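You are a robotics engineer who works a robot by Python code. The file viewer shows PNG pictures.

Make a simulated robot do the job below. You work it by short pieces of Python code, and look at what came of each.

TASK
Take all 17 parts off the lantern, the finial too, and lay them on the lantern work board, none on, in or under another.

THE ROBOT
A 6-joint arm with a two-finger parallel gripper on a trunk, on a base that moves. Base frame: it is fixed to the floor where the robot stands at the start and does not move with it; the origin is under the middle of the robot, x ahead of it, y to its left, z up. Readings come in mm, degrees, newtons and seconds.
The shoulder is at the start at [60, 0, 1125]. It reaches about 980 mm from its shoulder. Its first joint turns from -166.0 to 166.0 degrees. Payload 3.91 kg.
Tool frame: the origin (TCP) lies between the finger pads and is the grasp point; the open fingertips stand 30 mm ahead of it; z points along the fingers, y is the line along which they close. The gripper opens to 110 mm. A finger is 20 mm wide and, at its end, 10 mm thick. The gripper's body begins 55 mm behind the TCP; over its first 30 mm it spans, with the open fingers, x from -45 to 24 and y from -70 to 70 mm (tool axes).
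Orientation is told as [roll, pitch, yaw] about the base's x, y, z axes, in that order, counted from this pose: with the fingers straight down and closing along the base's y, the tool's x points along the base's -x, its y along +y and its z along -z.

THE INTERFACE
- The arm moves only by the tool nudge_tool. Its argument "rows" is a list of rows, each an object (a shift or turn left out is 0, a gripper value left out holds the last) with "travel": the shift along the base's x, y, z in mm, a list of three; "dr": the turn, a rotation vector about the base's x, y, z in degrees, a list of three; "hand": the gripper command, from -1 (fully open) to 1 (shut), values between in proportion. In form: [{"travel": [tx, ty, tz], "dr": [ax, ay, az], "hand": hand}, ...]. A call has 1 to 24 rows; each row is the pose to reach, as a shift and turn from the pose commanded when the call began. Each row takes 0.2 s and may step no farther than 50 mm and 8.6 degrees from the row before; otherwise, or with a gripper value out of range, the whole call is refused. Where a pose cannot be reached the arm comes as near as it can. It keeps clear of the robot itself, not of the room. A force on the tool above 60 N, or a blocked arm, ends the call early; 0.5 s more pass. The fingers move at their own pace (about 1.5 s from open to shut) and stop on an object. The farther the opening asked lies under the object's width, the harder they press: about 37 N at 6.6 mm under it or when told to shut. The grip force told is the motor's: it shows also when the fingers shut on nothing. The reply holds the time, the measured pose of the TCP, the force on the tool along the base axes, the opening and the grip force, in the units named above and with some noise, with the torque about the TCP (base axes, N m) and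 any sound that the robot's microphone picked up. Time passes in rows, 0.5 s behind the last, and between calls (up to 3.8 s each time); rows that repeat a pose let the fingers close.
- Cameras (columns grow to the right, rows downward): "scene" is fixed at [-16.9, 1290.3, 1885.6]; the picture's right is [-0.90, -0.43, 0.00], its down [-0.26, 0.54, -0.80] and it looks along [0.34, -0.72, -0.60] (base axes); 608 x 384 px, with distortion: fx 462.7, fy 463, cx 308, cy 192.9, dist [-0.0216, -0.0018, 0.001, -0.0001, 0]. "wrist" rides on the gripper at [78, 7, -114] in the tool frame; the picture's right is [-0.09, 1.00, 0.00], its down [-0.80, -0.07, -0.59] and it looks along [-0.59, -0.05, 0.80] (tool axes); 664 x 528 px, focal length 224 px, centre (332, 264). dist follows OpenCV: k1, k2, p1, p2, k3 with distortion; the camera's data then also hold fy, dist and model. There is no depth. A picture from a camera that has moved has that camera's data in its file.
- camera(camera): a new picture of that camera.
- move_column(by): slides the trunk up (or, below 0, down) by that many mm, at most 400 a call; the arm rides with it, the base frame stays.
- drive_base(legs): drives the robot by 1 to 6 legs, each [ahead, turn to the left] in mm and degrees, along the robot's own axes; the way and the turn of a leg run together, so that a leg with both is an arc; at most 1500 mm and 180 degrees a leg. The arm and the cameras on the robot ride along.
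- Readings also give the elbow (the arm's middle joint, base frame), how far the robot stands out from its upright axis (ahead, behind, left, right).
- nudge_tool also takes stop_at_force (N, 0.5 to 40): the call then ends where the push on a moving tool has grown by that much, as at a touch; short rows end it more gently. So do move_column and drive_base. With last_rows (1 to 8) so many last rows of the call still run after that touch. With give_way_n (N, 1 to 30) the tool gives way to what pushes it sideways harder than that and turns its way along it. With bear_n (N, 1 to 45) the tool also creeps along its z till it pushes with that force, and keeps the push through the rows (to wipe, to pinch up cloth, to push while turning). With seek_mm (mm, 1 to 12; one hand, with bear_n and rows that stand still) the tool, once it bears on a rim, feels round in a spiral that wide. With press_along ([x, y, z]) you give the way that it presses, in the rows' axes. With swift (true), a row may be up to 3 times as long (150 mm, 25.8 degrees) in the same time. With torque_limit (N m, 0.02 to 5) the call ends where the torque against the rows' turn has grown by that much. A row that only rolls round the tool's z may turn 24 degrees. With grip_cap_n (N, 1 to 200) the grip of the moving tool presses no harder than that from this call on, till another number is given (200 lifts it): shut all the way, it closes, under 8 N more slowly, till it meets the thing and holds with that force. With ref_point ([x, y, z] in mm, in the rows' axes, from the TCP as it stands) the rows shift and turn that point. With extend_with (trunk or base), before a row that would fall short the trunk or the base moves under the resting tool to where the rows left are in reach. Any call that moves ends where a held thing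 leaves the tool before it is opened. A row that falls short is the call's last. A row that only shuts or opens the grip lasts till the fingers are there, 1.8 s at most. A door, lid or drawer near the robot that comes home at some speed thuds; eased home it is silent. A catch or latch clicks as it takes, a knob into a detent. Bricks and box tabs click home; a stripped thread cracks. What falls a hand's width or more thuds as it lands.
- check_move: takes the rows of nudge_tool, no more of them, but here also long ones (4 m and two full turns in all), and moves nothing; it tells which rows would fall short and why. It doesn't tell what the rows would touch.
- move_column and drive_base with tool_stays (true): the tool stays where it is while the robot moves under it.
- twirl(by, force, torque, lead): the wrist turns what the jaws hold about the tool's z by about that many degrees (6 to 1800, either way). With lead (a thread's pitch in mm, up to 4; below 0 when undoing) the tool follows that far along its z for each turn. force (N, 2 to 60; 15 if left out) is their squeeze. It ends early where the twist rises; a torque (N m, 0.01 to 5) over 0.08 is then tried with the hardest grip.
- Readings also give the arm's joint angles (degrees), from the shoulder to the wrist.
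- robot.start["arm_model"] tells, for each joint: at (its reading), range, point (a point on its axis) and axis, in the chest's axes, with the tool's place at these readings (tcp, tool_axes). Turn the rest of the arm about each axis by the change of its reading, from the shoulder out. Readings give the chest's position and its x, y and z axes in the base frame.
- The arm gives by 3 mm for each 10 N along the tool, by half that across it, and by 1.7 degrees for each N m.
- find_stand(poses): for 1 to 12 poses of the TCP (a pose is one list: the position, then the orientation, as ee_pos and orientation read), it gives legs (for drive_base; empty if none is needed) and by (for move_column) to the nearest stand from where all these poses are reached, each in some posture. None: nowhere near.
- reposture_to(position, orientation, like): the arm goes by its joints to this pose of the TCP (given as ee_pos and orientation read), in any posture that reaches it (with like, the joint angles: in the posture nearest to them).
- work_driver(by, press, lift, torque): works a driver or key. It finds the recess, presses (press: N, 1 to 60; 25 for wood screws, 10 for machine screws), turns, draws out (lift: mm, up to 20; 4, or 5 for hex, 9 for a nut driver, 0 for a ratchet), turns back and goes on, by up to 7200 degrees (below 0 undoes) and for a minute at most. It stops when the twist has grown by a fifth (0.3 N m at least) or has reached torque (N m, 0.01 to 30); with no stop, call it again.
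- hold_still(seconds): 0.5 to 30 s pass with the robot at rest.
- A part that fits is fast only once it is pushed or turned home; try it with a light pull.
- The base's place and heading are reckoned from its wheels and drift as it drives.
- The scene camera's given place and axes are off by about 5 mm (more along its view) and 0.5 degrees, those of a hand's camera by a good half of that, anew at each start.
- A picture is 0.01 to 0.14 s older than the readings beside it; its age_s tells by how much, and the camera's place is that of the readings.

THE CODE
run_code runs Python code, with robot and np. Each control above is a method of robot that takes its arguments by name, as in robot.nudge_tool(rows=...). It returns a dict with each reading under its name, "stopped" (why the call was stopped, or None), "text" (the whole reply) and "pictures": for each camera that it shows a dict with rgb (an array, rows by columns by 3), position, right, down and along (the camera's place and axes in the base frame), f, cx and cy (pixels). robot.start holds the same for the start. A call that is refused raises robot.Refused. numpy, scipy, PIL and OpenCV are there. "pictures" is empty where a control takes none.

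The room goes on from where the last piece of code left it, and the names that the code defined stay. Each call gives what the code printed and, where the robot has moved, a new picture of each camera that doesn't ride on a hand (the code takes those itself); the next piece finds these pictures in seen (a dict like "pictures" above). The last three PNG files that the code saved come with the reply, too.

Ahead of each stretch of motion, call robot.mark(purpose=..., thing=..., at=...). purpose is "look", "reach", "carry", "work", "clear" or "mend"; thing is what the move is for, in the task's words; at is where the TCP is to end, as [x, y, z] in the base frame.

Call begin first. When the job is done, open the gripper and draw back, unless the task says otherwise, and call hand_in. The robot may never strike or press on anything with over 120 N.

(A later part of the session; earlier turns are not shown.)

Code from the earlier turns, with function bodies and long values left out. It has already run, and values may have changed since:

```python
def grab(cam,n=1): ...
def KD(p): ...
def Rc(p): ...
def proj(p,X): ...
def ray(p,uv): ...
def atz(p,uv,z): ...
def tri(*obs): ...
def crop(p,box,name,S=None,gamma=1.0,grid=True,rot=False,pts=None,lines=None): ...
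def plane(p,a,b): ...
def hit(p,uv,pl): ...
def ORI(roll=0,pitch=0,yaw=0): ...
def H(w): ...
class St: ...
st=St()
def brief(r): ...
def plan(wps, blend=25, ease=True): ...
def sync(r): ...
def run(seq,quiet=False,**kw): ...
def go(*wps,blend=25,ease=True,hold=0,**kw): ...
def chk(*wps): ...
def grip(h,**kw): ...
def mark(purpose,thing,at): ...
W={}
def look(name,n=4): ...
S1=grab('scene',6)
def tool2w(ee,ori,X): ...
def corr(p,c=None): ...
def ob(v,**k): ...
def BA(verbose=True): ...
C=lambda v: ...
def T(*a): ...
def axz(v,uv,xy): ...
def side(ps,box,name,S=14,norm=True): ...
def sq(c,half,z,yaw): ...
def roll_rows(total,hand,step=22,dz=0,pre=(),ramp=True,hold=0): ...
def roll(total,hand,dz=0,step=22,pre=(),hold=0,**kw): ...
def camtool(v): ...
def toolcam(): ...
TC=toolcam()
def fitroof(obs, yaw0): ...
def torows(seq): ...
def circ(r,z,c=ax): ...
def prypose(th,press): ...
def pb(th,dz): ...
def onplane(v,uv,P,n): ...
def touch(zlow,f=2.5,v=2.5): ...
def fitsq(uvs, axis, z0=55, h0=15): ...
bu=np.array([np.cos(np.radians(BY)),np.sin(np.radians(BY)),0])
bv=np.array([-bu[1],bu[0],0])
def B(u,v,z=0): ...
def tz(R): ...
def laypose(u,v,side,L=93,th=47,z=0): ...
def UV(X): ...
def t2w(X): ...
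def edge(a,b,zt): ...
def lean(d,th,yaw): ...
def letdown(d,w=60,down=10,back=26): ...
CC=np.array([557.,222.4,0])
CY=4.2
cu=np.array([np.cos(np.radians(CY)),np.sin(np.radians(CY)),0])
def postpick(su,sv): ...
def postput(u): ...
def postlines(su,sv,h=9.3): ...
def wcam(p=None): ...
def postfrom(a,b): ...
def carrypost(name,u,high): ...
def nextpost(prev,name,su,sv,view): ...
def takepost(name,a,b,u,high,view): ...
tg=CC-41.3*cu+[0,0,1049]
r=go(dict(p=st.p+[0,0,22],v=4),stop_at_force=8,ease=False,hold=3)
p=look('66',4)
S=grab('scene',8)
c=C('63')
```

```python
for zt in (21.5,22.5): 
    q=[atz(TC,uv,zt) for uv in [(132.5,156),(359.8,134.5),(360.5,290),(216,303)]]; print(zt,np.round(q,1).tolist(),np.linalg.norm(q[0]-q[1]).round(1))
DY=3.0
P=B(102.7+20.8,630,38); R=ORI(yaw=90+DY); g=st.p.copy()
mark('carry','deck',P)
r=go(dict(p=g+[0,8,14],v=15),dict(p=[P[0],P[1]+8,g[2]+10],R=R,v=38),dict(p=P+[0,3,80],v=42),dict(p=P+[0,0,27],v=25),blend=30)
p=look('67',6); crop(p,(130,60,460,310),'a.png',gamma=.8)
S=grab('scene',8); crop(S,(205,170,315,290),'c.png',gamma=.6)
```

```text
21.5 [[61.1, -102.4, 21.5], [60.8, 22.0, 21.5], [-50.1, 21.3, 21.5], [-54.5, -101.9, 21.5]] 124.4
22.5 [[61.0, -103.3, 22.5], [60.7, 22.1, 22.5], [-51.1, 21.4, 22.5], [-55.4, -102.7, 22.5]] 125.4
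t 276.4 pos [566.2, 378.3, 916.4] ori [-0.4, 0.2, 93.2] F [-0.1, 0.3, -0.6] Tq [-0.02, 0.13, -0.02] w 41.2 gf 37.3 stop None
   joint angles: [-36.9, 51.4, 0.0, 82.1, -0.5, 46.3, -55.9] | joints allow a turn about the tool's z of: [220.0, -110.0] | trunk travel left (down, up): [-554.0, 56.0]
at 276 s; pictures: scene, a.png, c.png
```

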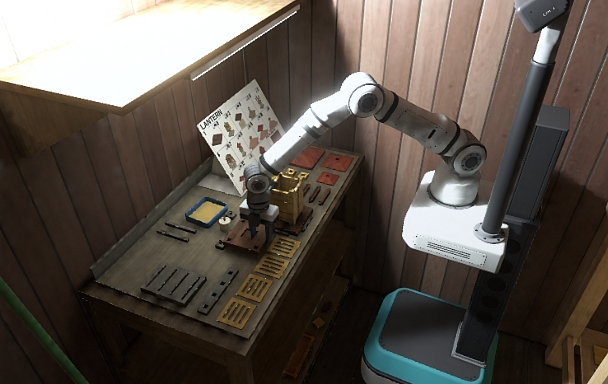

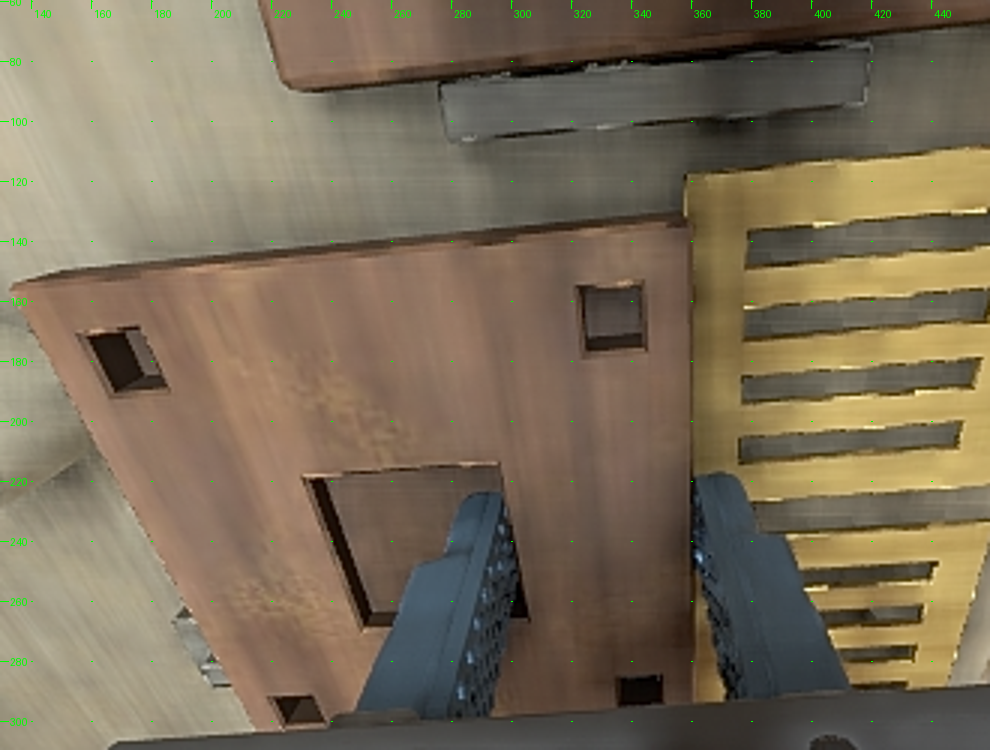

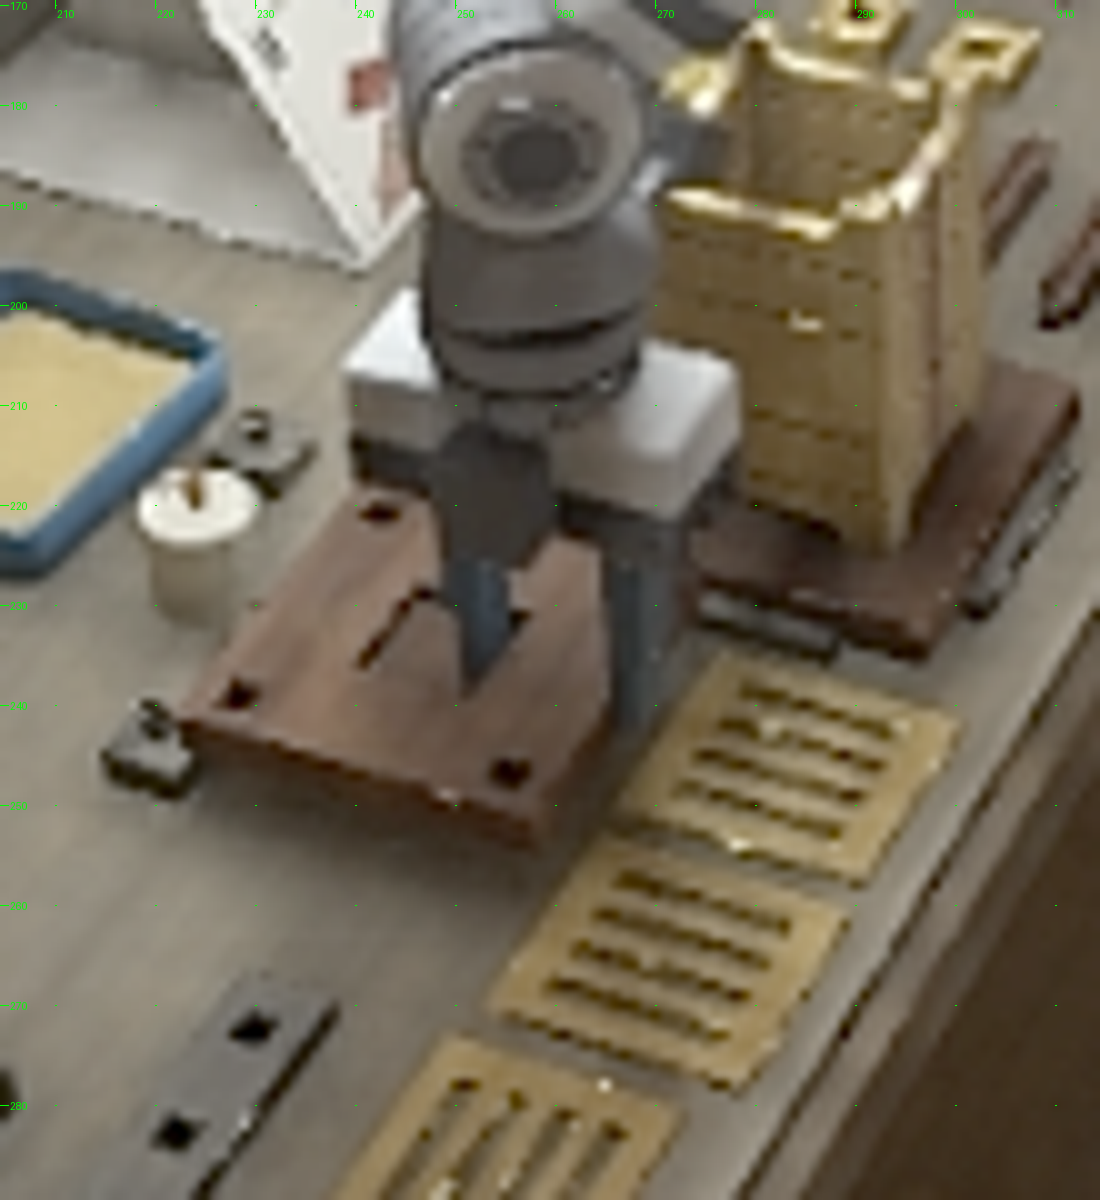

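```python
W['S1']=S1; cs=C('S1'); ee,ori=W['1']['ee'],W['1']['ori']
crop(cs,(255,25,335,105),'a.png',gamma=.8,pts=tool2w(ee,ori,[[78,7,-114],[90,7,-114],[100,7,-114],[110,7,-114],[120,7,-114],[100,7,-130],[100,7,-150]]))
zb=916.4-852
print('P1 corner',atz(TC,(357.7,117.7),zb-4).round(1),' peg far top corner',atz(TC,(187,265.5),zb-9).round(1),atz(TC,(199.5,288),zb-9).round(1),'bar',atz(TC,(280,106.5),zb-9).round(1),atz(TC,(418,93.5),zb-9).round(1))
crop(W['67'],(0,0,664,200),'b.png',gamma=.7,S=2)
crop(W['67'],(165,245,235,305),'c.png',gamma=.7)
```

```text
P1 corner [65.7 24.7 60.4]  peg far top corner [ -36.7 -137.2   55.4] [ -65.2 -137.9   55.4] bar [ 75.9 -23.3  55.4] [75.1 60.4 55.4]
at 276 s; pictures: a.png, b.png, c.png
```

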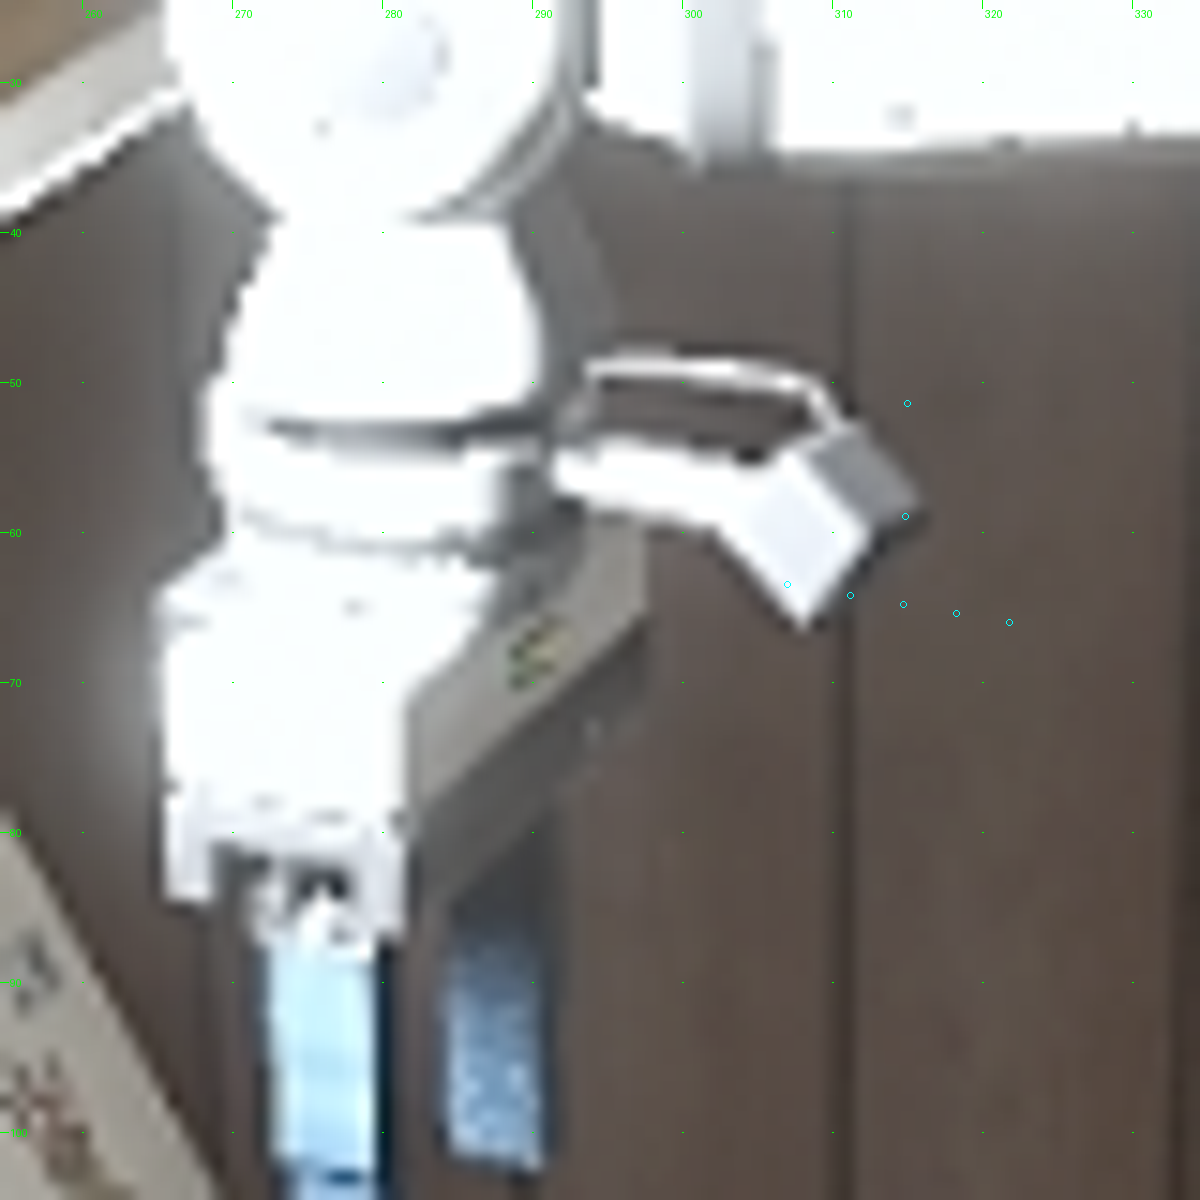

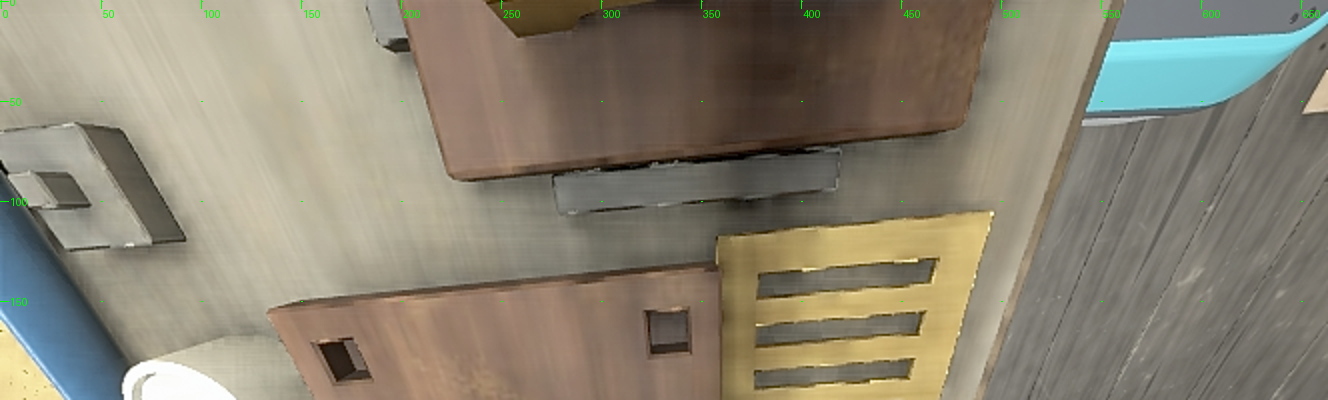

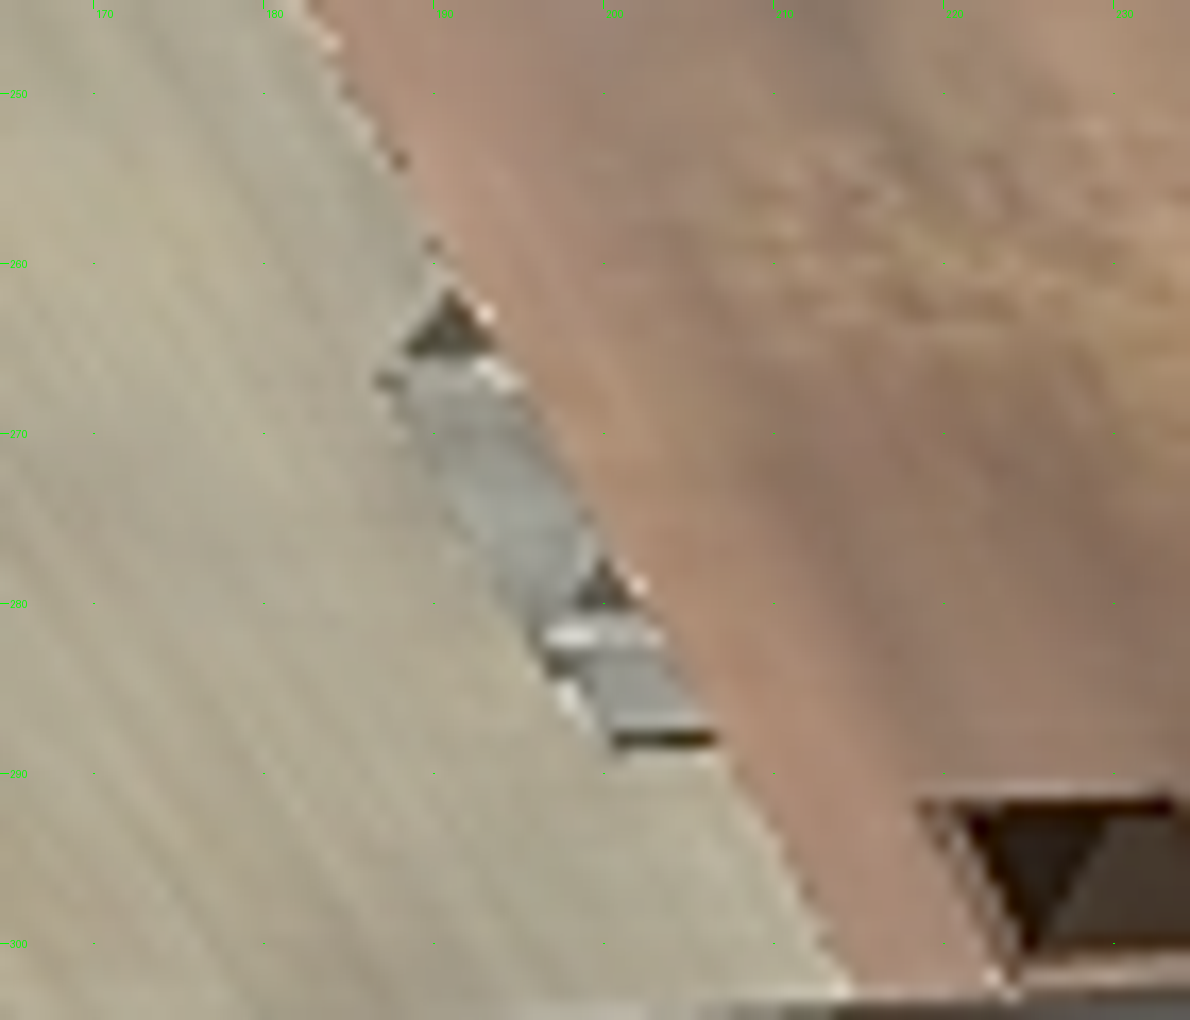

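```python
g=st.p+2.5*bu+7*bv
mark('carry','deck',[*g[:2],890])
r=go(dict(p=[*g[:2],912],v=4),dict(p=[*g[:2],882],v=3.5),blend=3,ease=False,stop_at_force=4); st.R=ORI(yaw=90+DY)
p=look('68',6); crop(p,(100,60,480,310),'a.png',gamma=.8)
S=grab('scene',8); crop(S,(205,170,315,290),'c.png',gamma=.6)
```

```text
t 277.7 pos [568.6, 384.4, 912.2] ori [-0.5, 0.1, 93.2] F [-0.2, 0.3, -0.4] Tq [0.01, 0.04, -0.01] w 41.2 gf 37.1 stop stopped in row 4: the force on the tool changed by as much as was asked; the commanded pose now lies on the row's line, as far along as the tool got
   joint angles: [-37.2, 52.5, 0.0, 80.7, -0.5, 46.6, -55.6] | joints allow a turn about the tool's z of: [220.0, -110.0] | trunk travel left (down, up): [-554.0, 56.0] | stopped in row 4: the force on the tool changed by as much as was asked; the commanded pose now lies on the row's line, as far along as the tool got
at 278 s; pictures: scene, a.png, c.png
```

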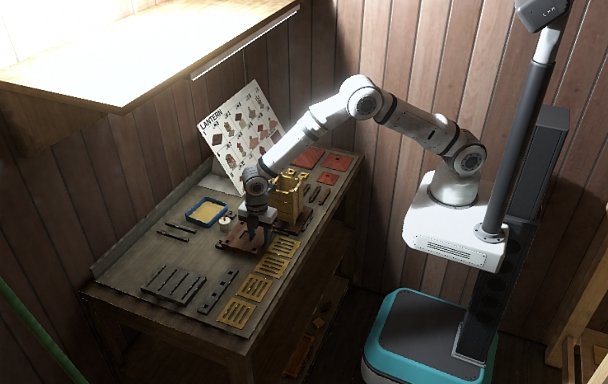

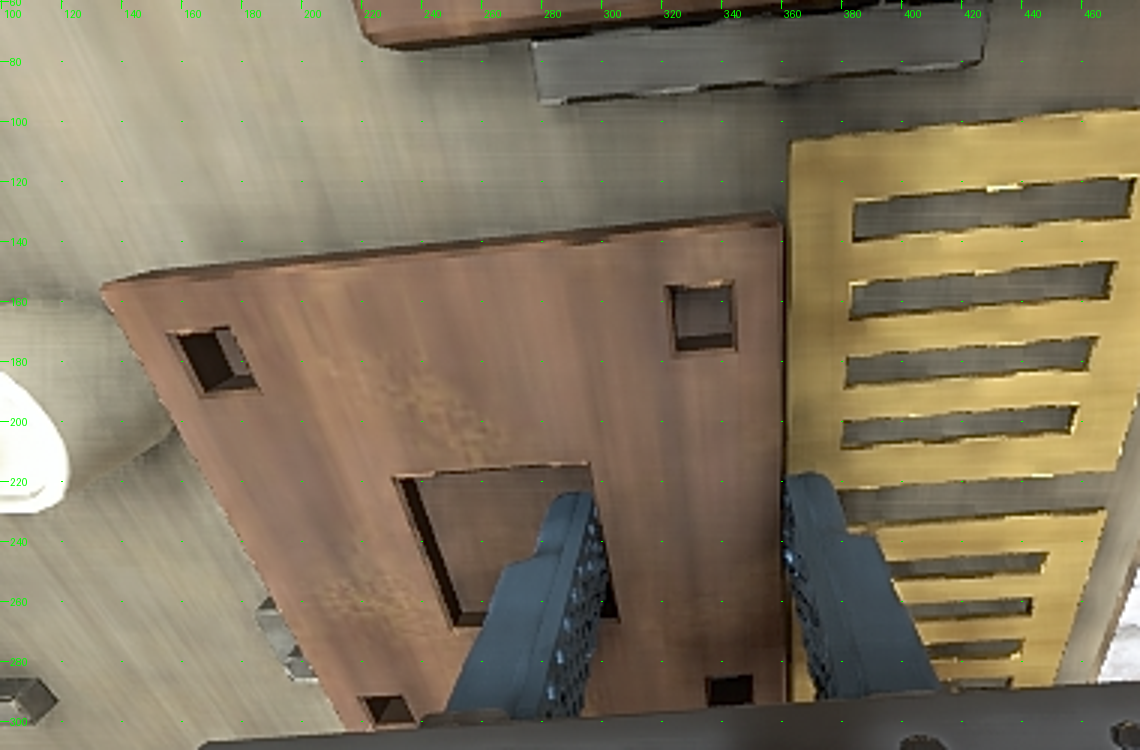

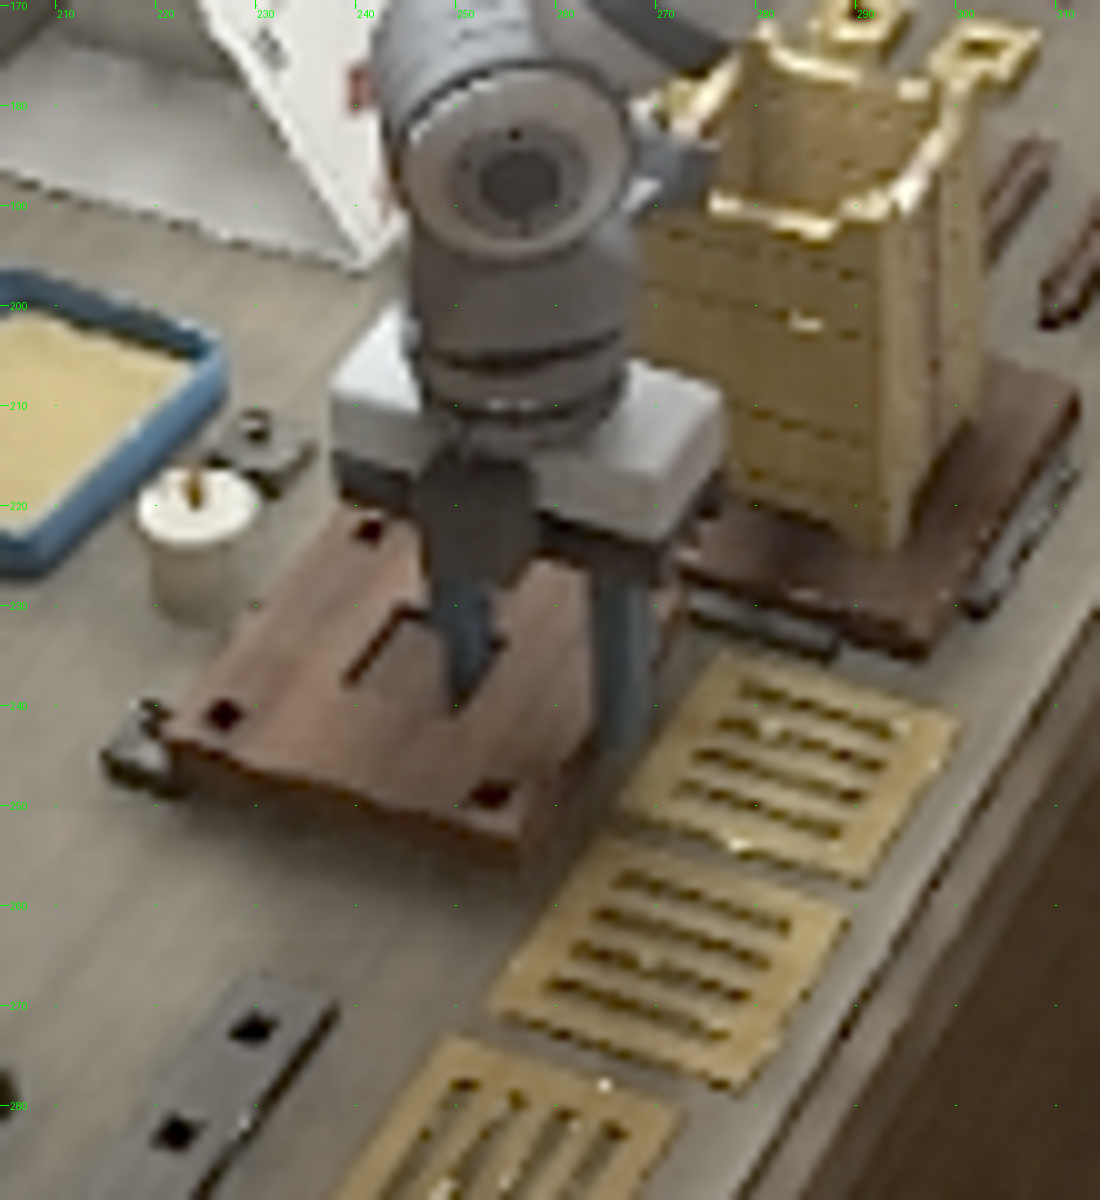

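```python
zb=912.2-852
print('P1 edge',atz(TC,(363,107),zb-4).round(1),atz(TC,(362.5,222),zb-4).round(1),'deck',atz(TC,(360.5,134.5),22).round(1),atz(TC,(361.5,290),22).round(1),atz(TC,(133,155),22).round(1))
for v,n in (('42','a.png'),('45','b.png')):
    crop(W[v],(80,190,200,310),n,gamma=.33)
c=C('50'); print('peg top',[onplane('50',uv,B(239,0),bu)[2]-852 for uv in [(203,60),(213,60)]])
```

```text
P1 edge [71.3 27.6 56.2] [-6.6 27.  56.2] deck [60.7 22.4 22. ] [-50.7  22.2  22. ] [  61.5 -102.3   22. ]
peg top [np.float64(22.299999999999955), np.float64(12.600000000000023)]
at 278 s; pictures: a.png, b.png
```

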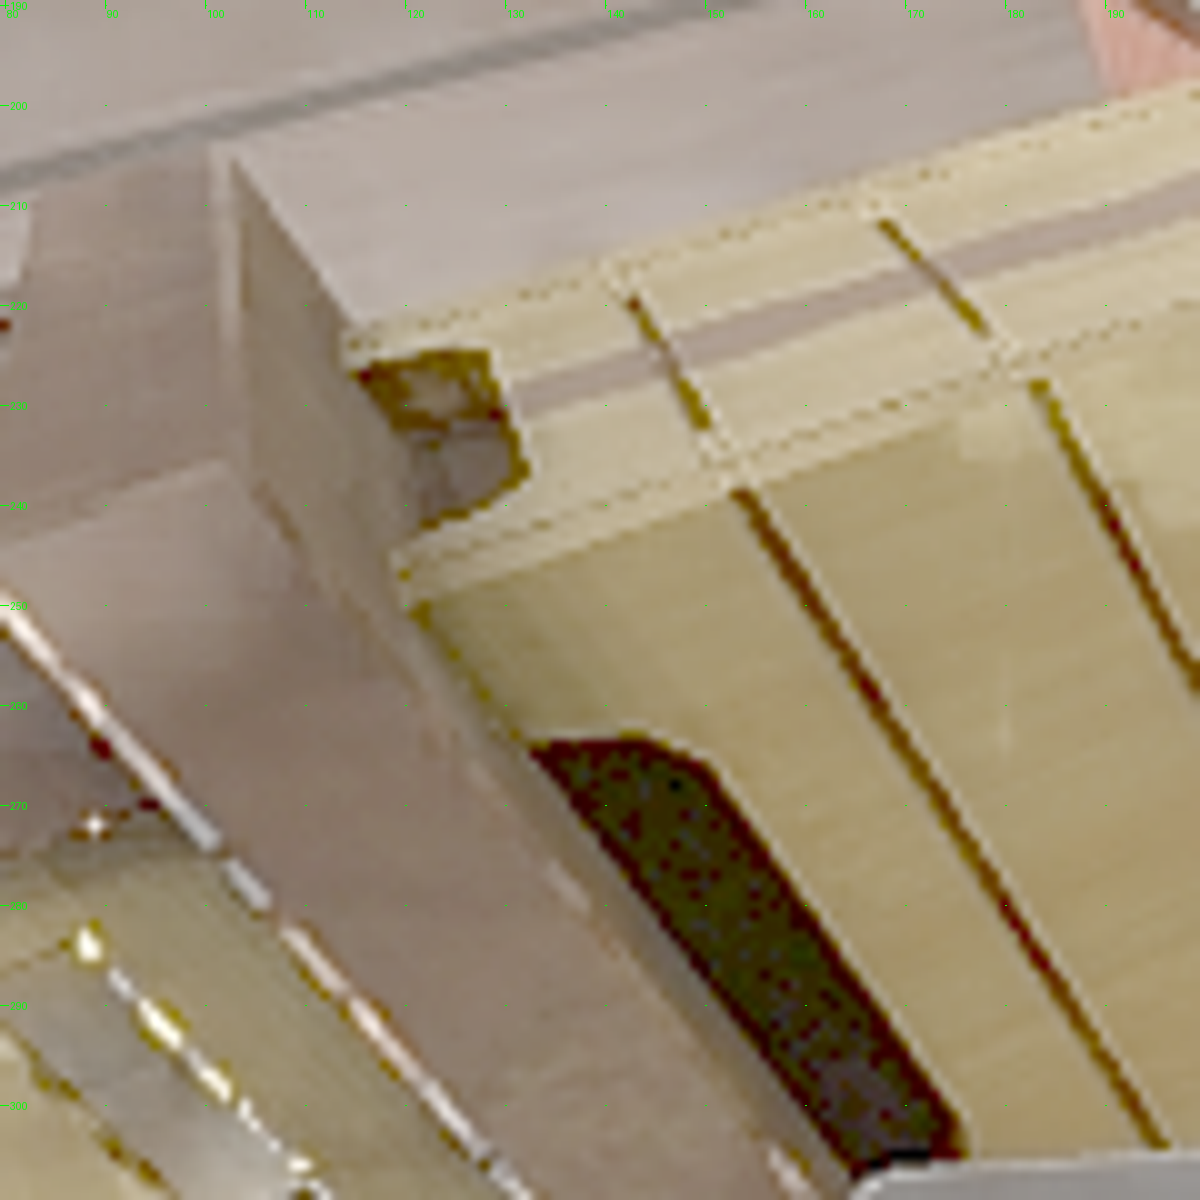

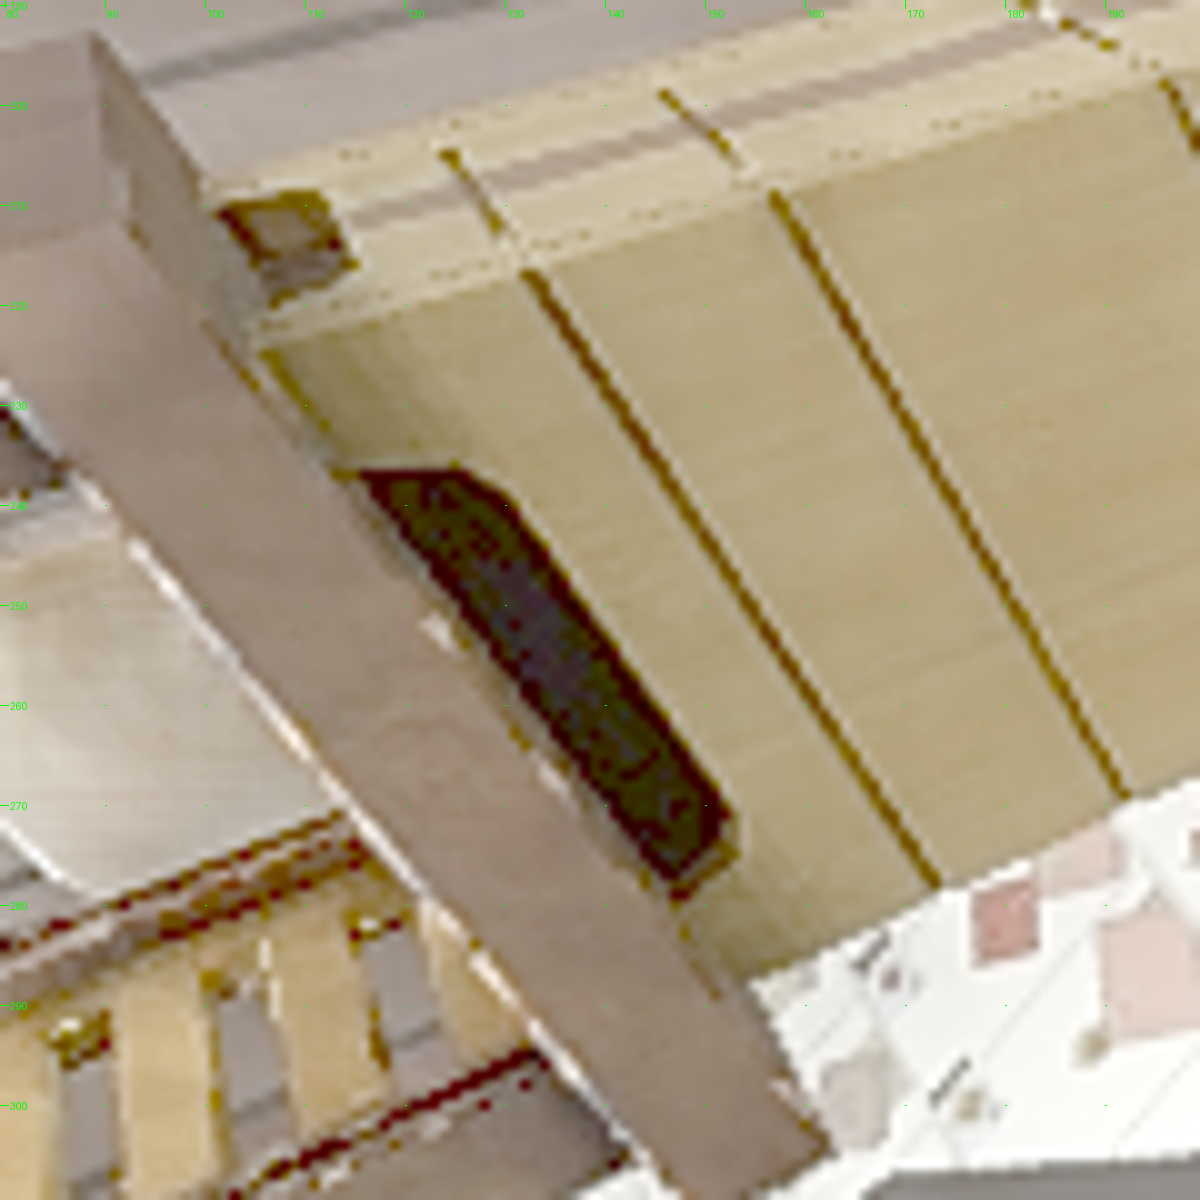

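```python
mark('clear','deck',st.p+[0,0,60])
grip(H(52),quiet=True)
g=st.p.copy(); tg=np.array([*CC[:2],1062])
mark('reach','pedestal',tg)
r=go(dict(p=g+[0,0,25],v=14),dict(p=g+[0,0,175],h=H(90),v=42),dict(p=tg+[0,0,30],R=ORI(yaw=93.5),h=-1,v=40),dict(p=tg,v=18),blend=30)
p=look('69',6); crop(wcam(p),(190,100,440,310),'a.png',gamma=.8,lines=[sq(CC[:2],42,1010,CY)])
S=grab('scene',8); crop(S,(205,170,315,290),'c.png',gamma=.6)
```

```text
t 281.5 pos [555.9, 223.3, 1061.2] ori [-0.3, -0.1, 93.2] F [-0.2, -0.9, 0.0] Tq [-0.02, 0.01, -0.02] w 110.0 gf 0.1 stop None
   joint angles: [-24.2, 28.8, 0.0, 98.6, -0.1, 52.2, -69.1] | joints allow a turn about the tool's z of: [240.0, -100.0] | trunk travel left (down, up): [-554.0, 56.0]
at 282 s; pictures: scene, a.png, c.png
```

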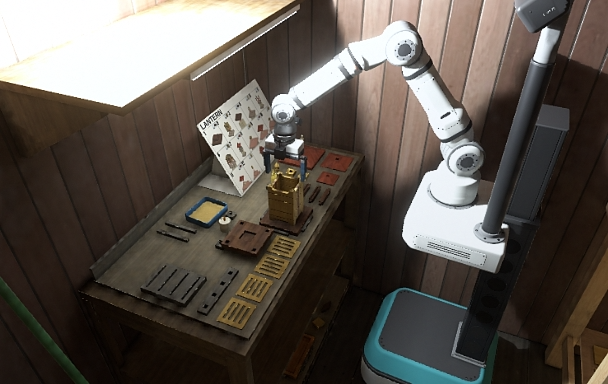

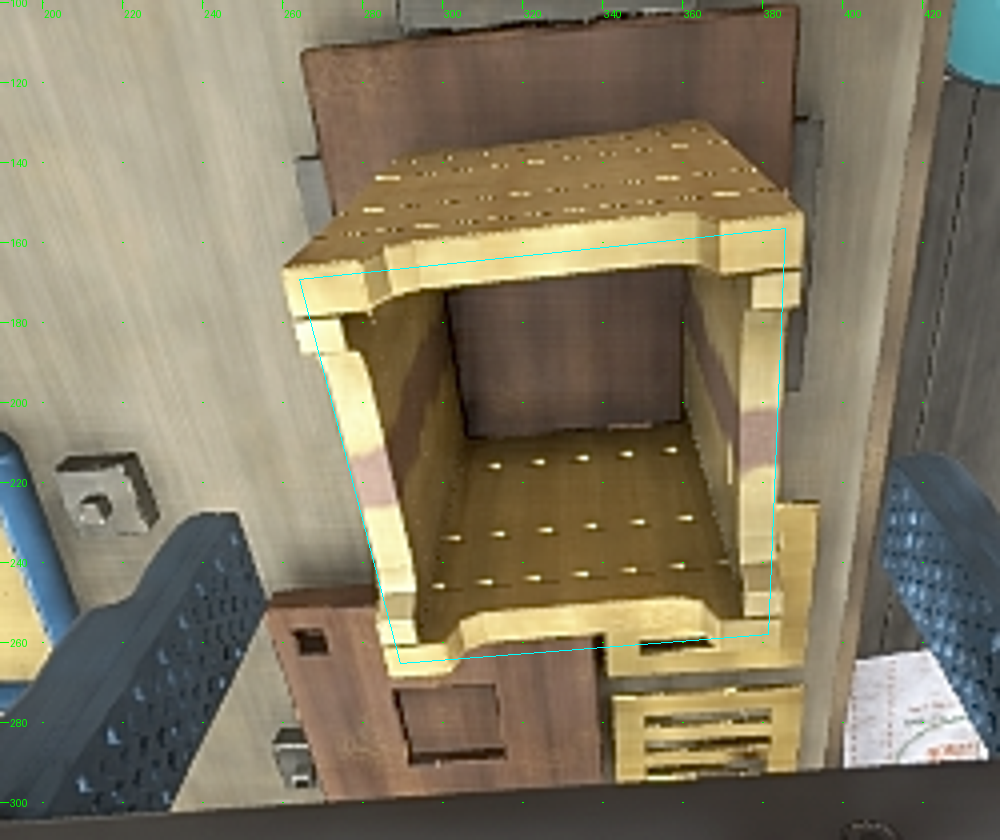

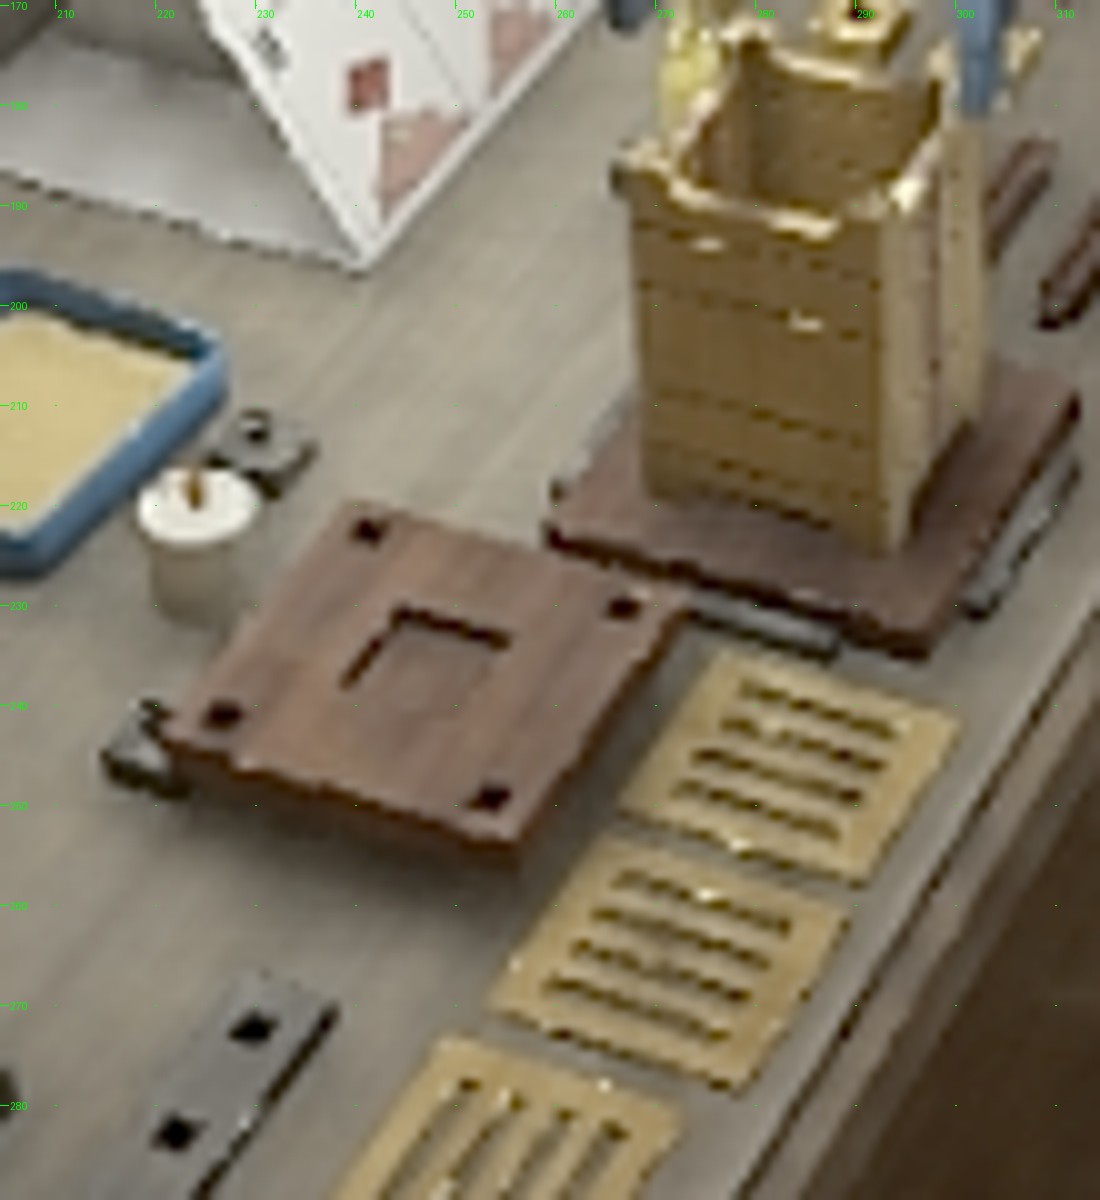

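```python
print(st.p, st.h, st.last.get('ee_pos'), st.last.get('orientation'))
print(B(245,455,852))
look('ped0',3)
s=grab('scene',3)
from PIL import Image
Image.fromarray(np.asarray(W['ped0']['rgb']).astype(np.uint8)).resize((1328,1056),Image.LANCZOS).save('a.png')
Image.fromarray(np.asarray(s['rgb']).astype(np.uint8)).resize((1216,768),Image.LANCZOS).save('b.png')
```

```text
[ 557.   222.4 1062. ] -1.0 [555.9, 223.3, 1061.2] [-0.3, -0.1, 93.2]
[ 693.73167093  206.86042286 1704.        ]
at 282 s; pictures: a.png, b.png
```

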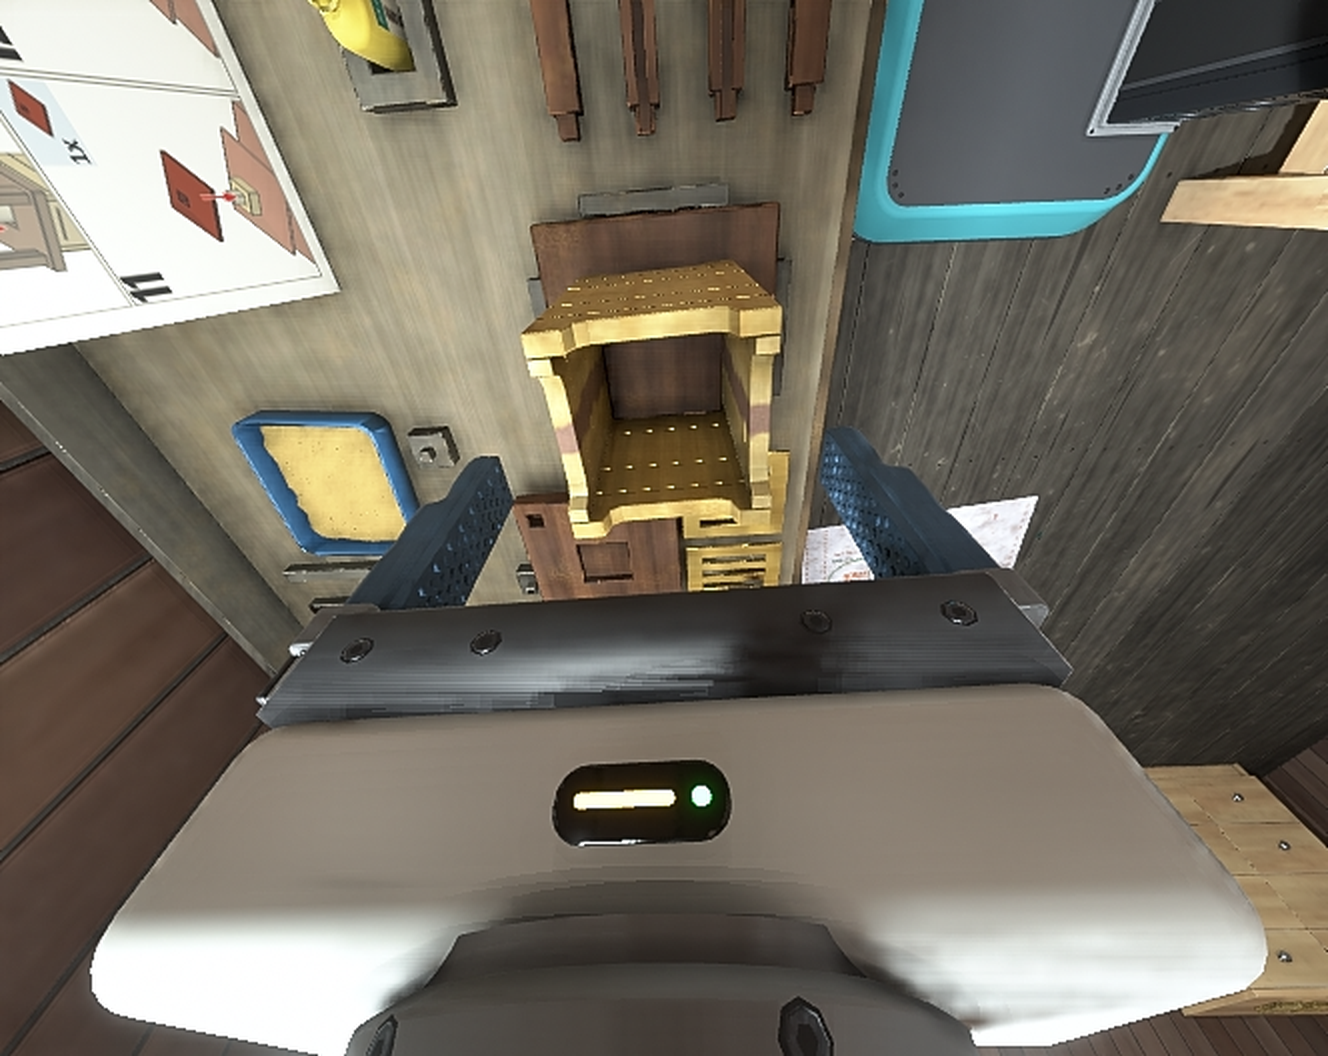

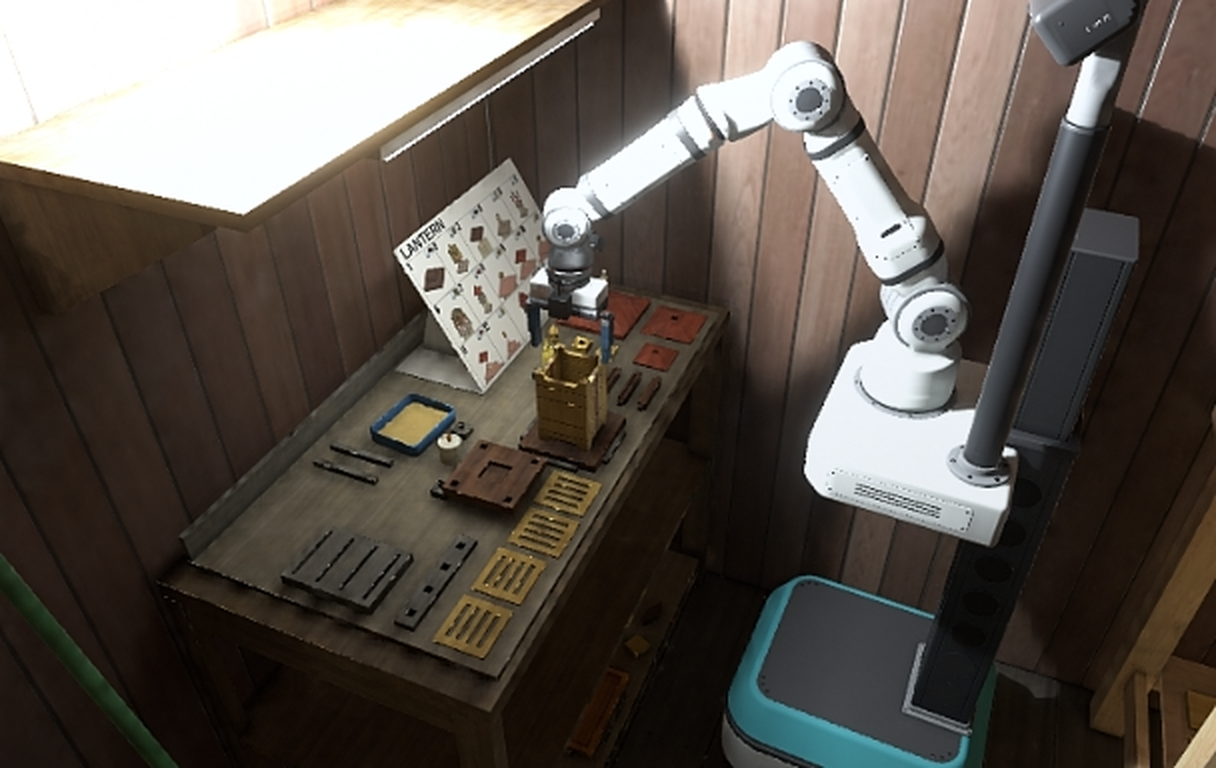

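```python
def rect(u0,u1,v0,v1,z=0): return [B(u0,v0,z),B(u1,v0,z),B(u1,v1,z),B(u0,v1,z),B(u0,v0,z)]
p=C('ped0') if isinstance(C,type(lambda:0)) and False else None
try:
    p=C(W['ped0'])
except Exception as e:
    print('e',e); p=C('ped0')
crop(p,(100,0,440,300),'a.png',lines=[rect(200,290,400,490),rect(45,135,432,522,158)],gamma=0.8)
print(UV([557,222.4,852]))
T=B(245,448,0); print(T)
print(chk(dict(p=[557,222.4,1002]),dict(p=[557,222.4,1050]),dict(p=[T[0],T[1],1050],R=ORI(yaw=92.4)),dict(p=[T[0],T[1],980])))
```

```text
e unhashable type: 'dict'
[109.  476.3   0. ]
[694.0248005  199.86656305 852.        ]
every row is in reach
None
at 282 s; pictures: scene, a.png
```

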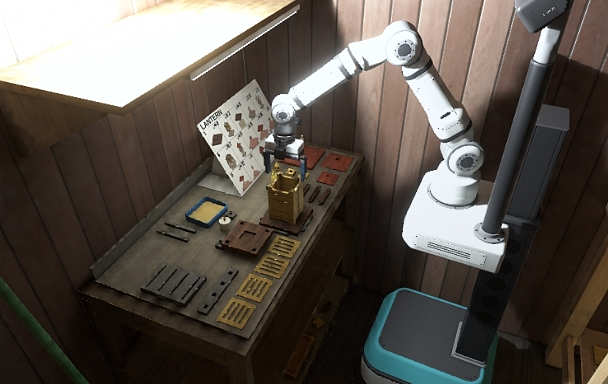

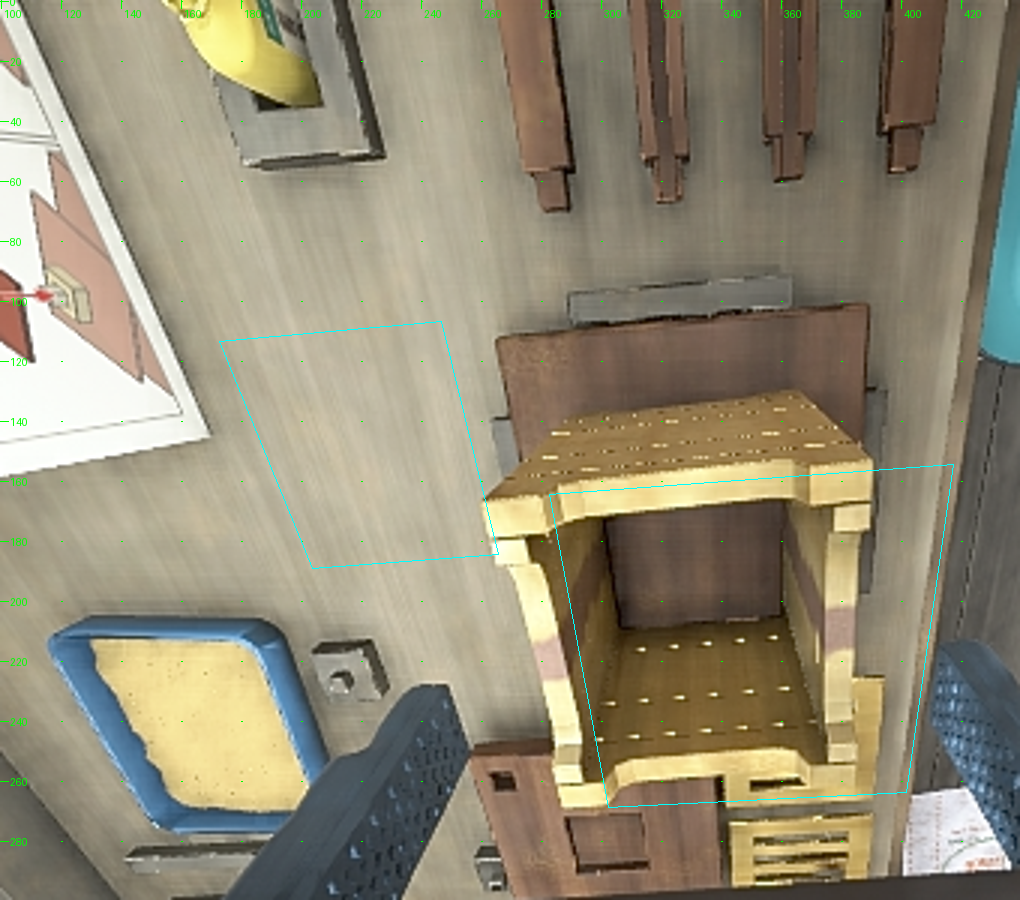

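```python
mark('reach','pedestal of the lantern',[557,222.4,1000])
r=go(dict(p=[557,222.4,1000],R=ORI(yaw=94),h=H(104),v=22))
r=grip(H(80),grip_cap_n=25)
print(r['text'])
look('ped1',2)
crop(W['ped1'],(150,50,510,350),'a.png',gamma=0.8)
```

```text
t 283.3 pos [554.2, 223.0, 1001.4] ori [-0.3, 0.0, 94.3] F [-1.0, 0.3, 0.5] Tq [0.06, 0.03, 0.01] w 103.8 gf 0.1 stop None
   joint angles: [-24.3, 33.8, 0.0, 101.3, -0.1, 44.7, -70.0] | joints allow a turn about the tool's z of: [240.0, -100.0] | trunk travel left (down, up): [-554.0, 56.0]
t 284.3 pos [556.7, 224.1, 998.8] ori [-0.3, 0.0, 94.3] F [2.0, 1.4, 0.8] Tq [-0.02, -0.05, -0.03] w 87.5 gf 21.9 stop None
   mean force: [0.87, 0.44, 0.5] | joint angles: [-24.3, 33.8, 0.0, 101.2, -0.1, 44.6, -70.0] | joints allow a turn about the tool's z of: [240.0, -100.0] | trunk travel left (down, up): [-554.0, 56.0]
time: 284.3
ee_pos: [556.7, 224.1, 998.8]
orientation: [-0.3, 0.0, 94.3]
wrist_force: [2.0, 1.4, 0.8]
mean force: [0.87, 0.44, 0.5]
ft_torque: [-0.02, -0.05, -0.03]
grip_width: 87.5
gripper_force: 21.9
joint angles: [-24.3, 33.8, 0.0, 101.2, -0.1, 44.6, -70.0]
elbow: [293.3, 104.0, 1441.7]
joints allow a turn about the tool's z of: [240.0, -100.0]
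trunk travel left (down, up): [-554.0, 56.0]
robot x, y, heading: [-3.1, -1.8, 0.1]
stands out: [615.0, 260.0, 277.0, 263.0]
chest position: [0.5, 0.8, 1127.7]
chest axes: [[1.0, 0.0, -0.0003], [0.0, 1.0, -0.0001], [0.0003, 0.0001, 1.0]]
at 284 s; pictures: scene, a.png
```

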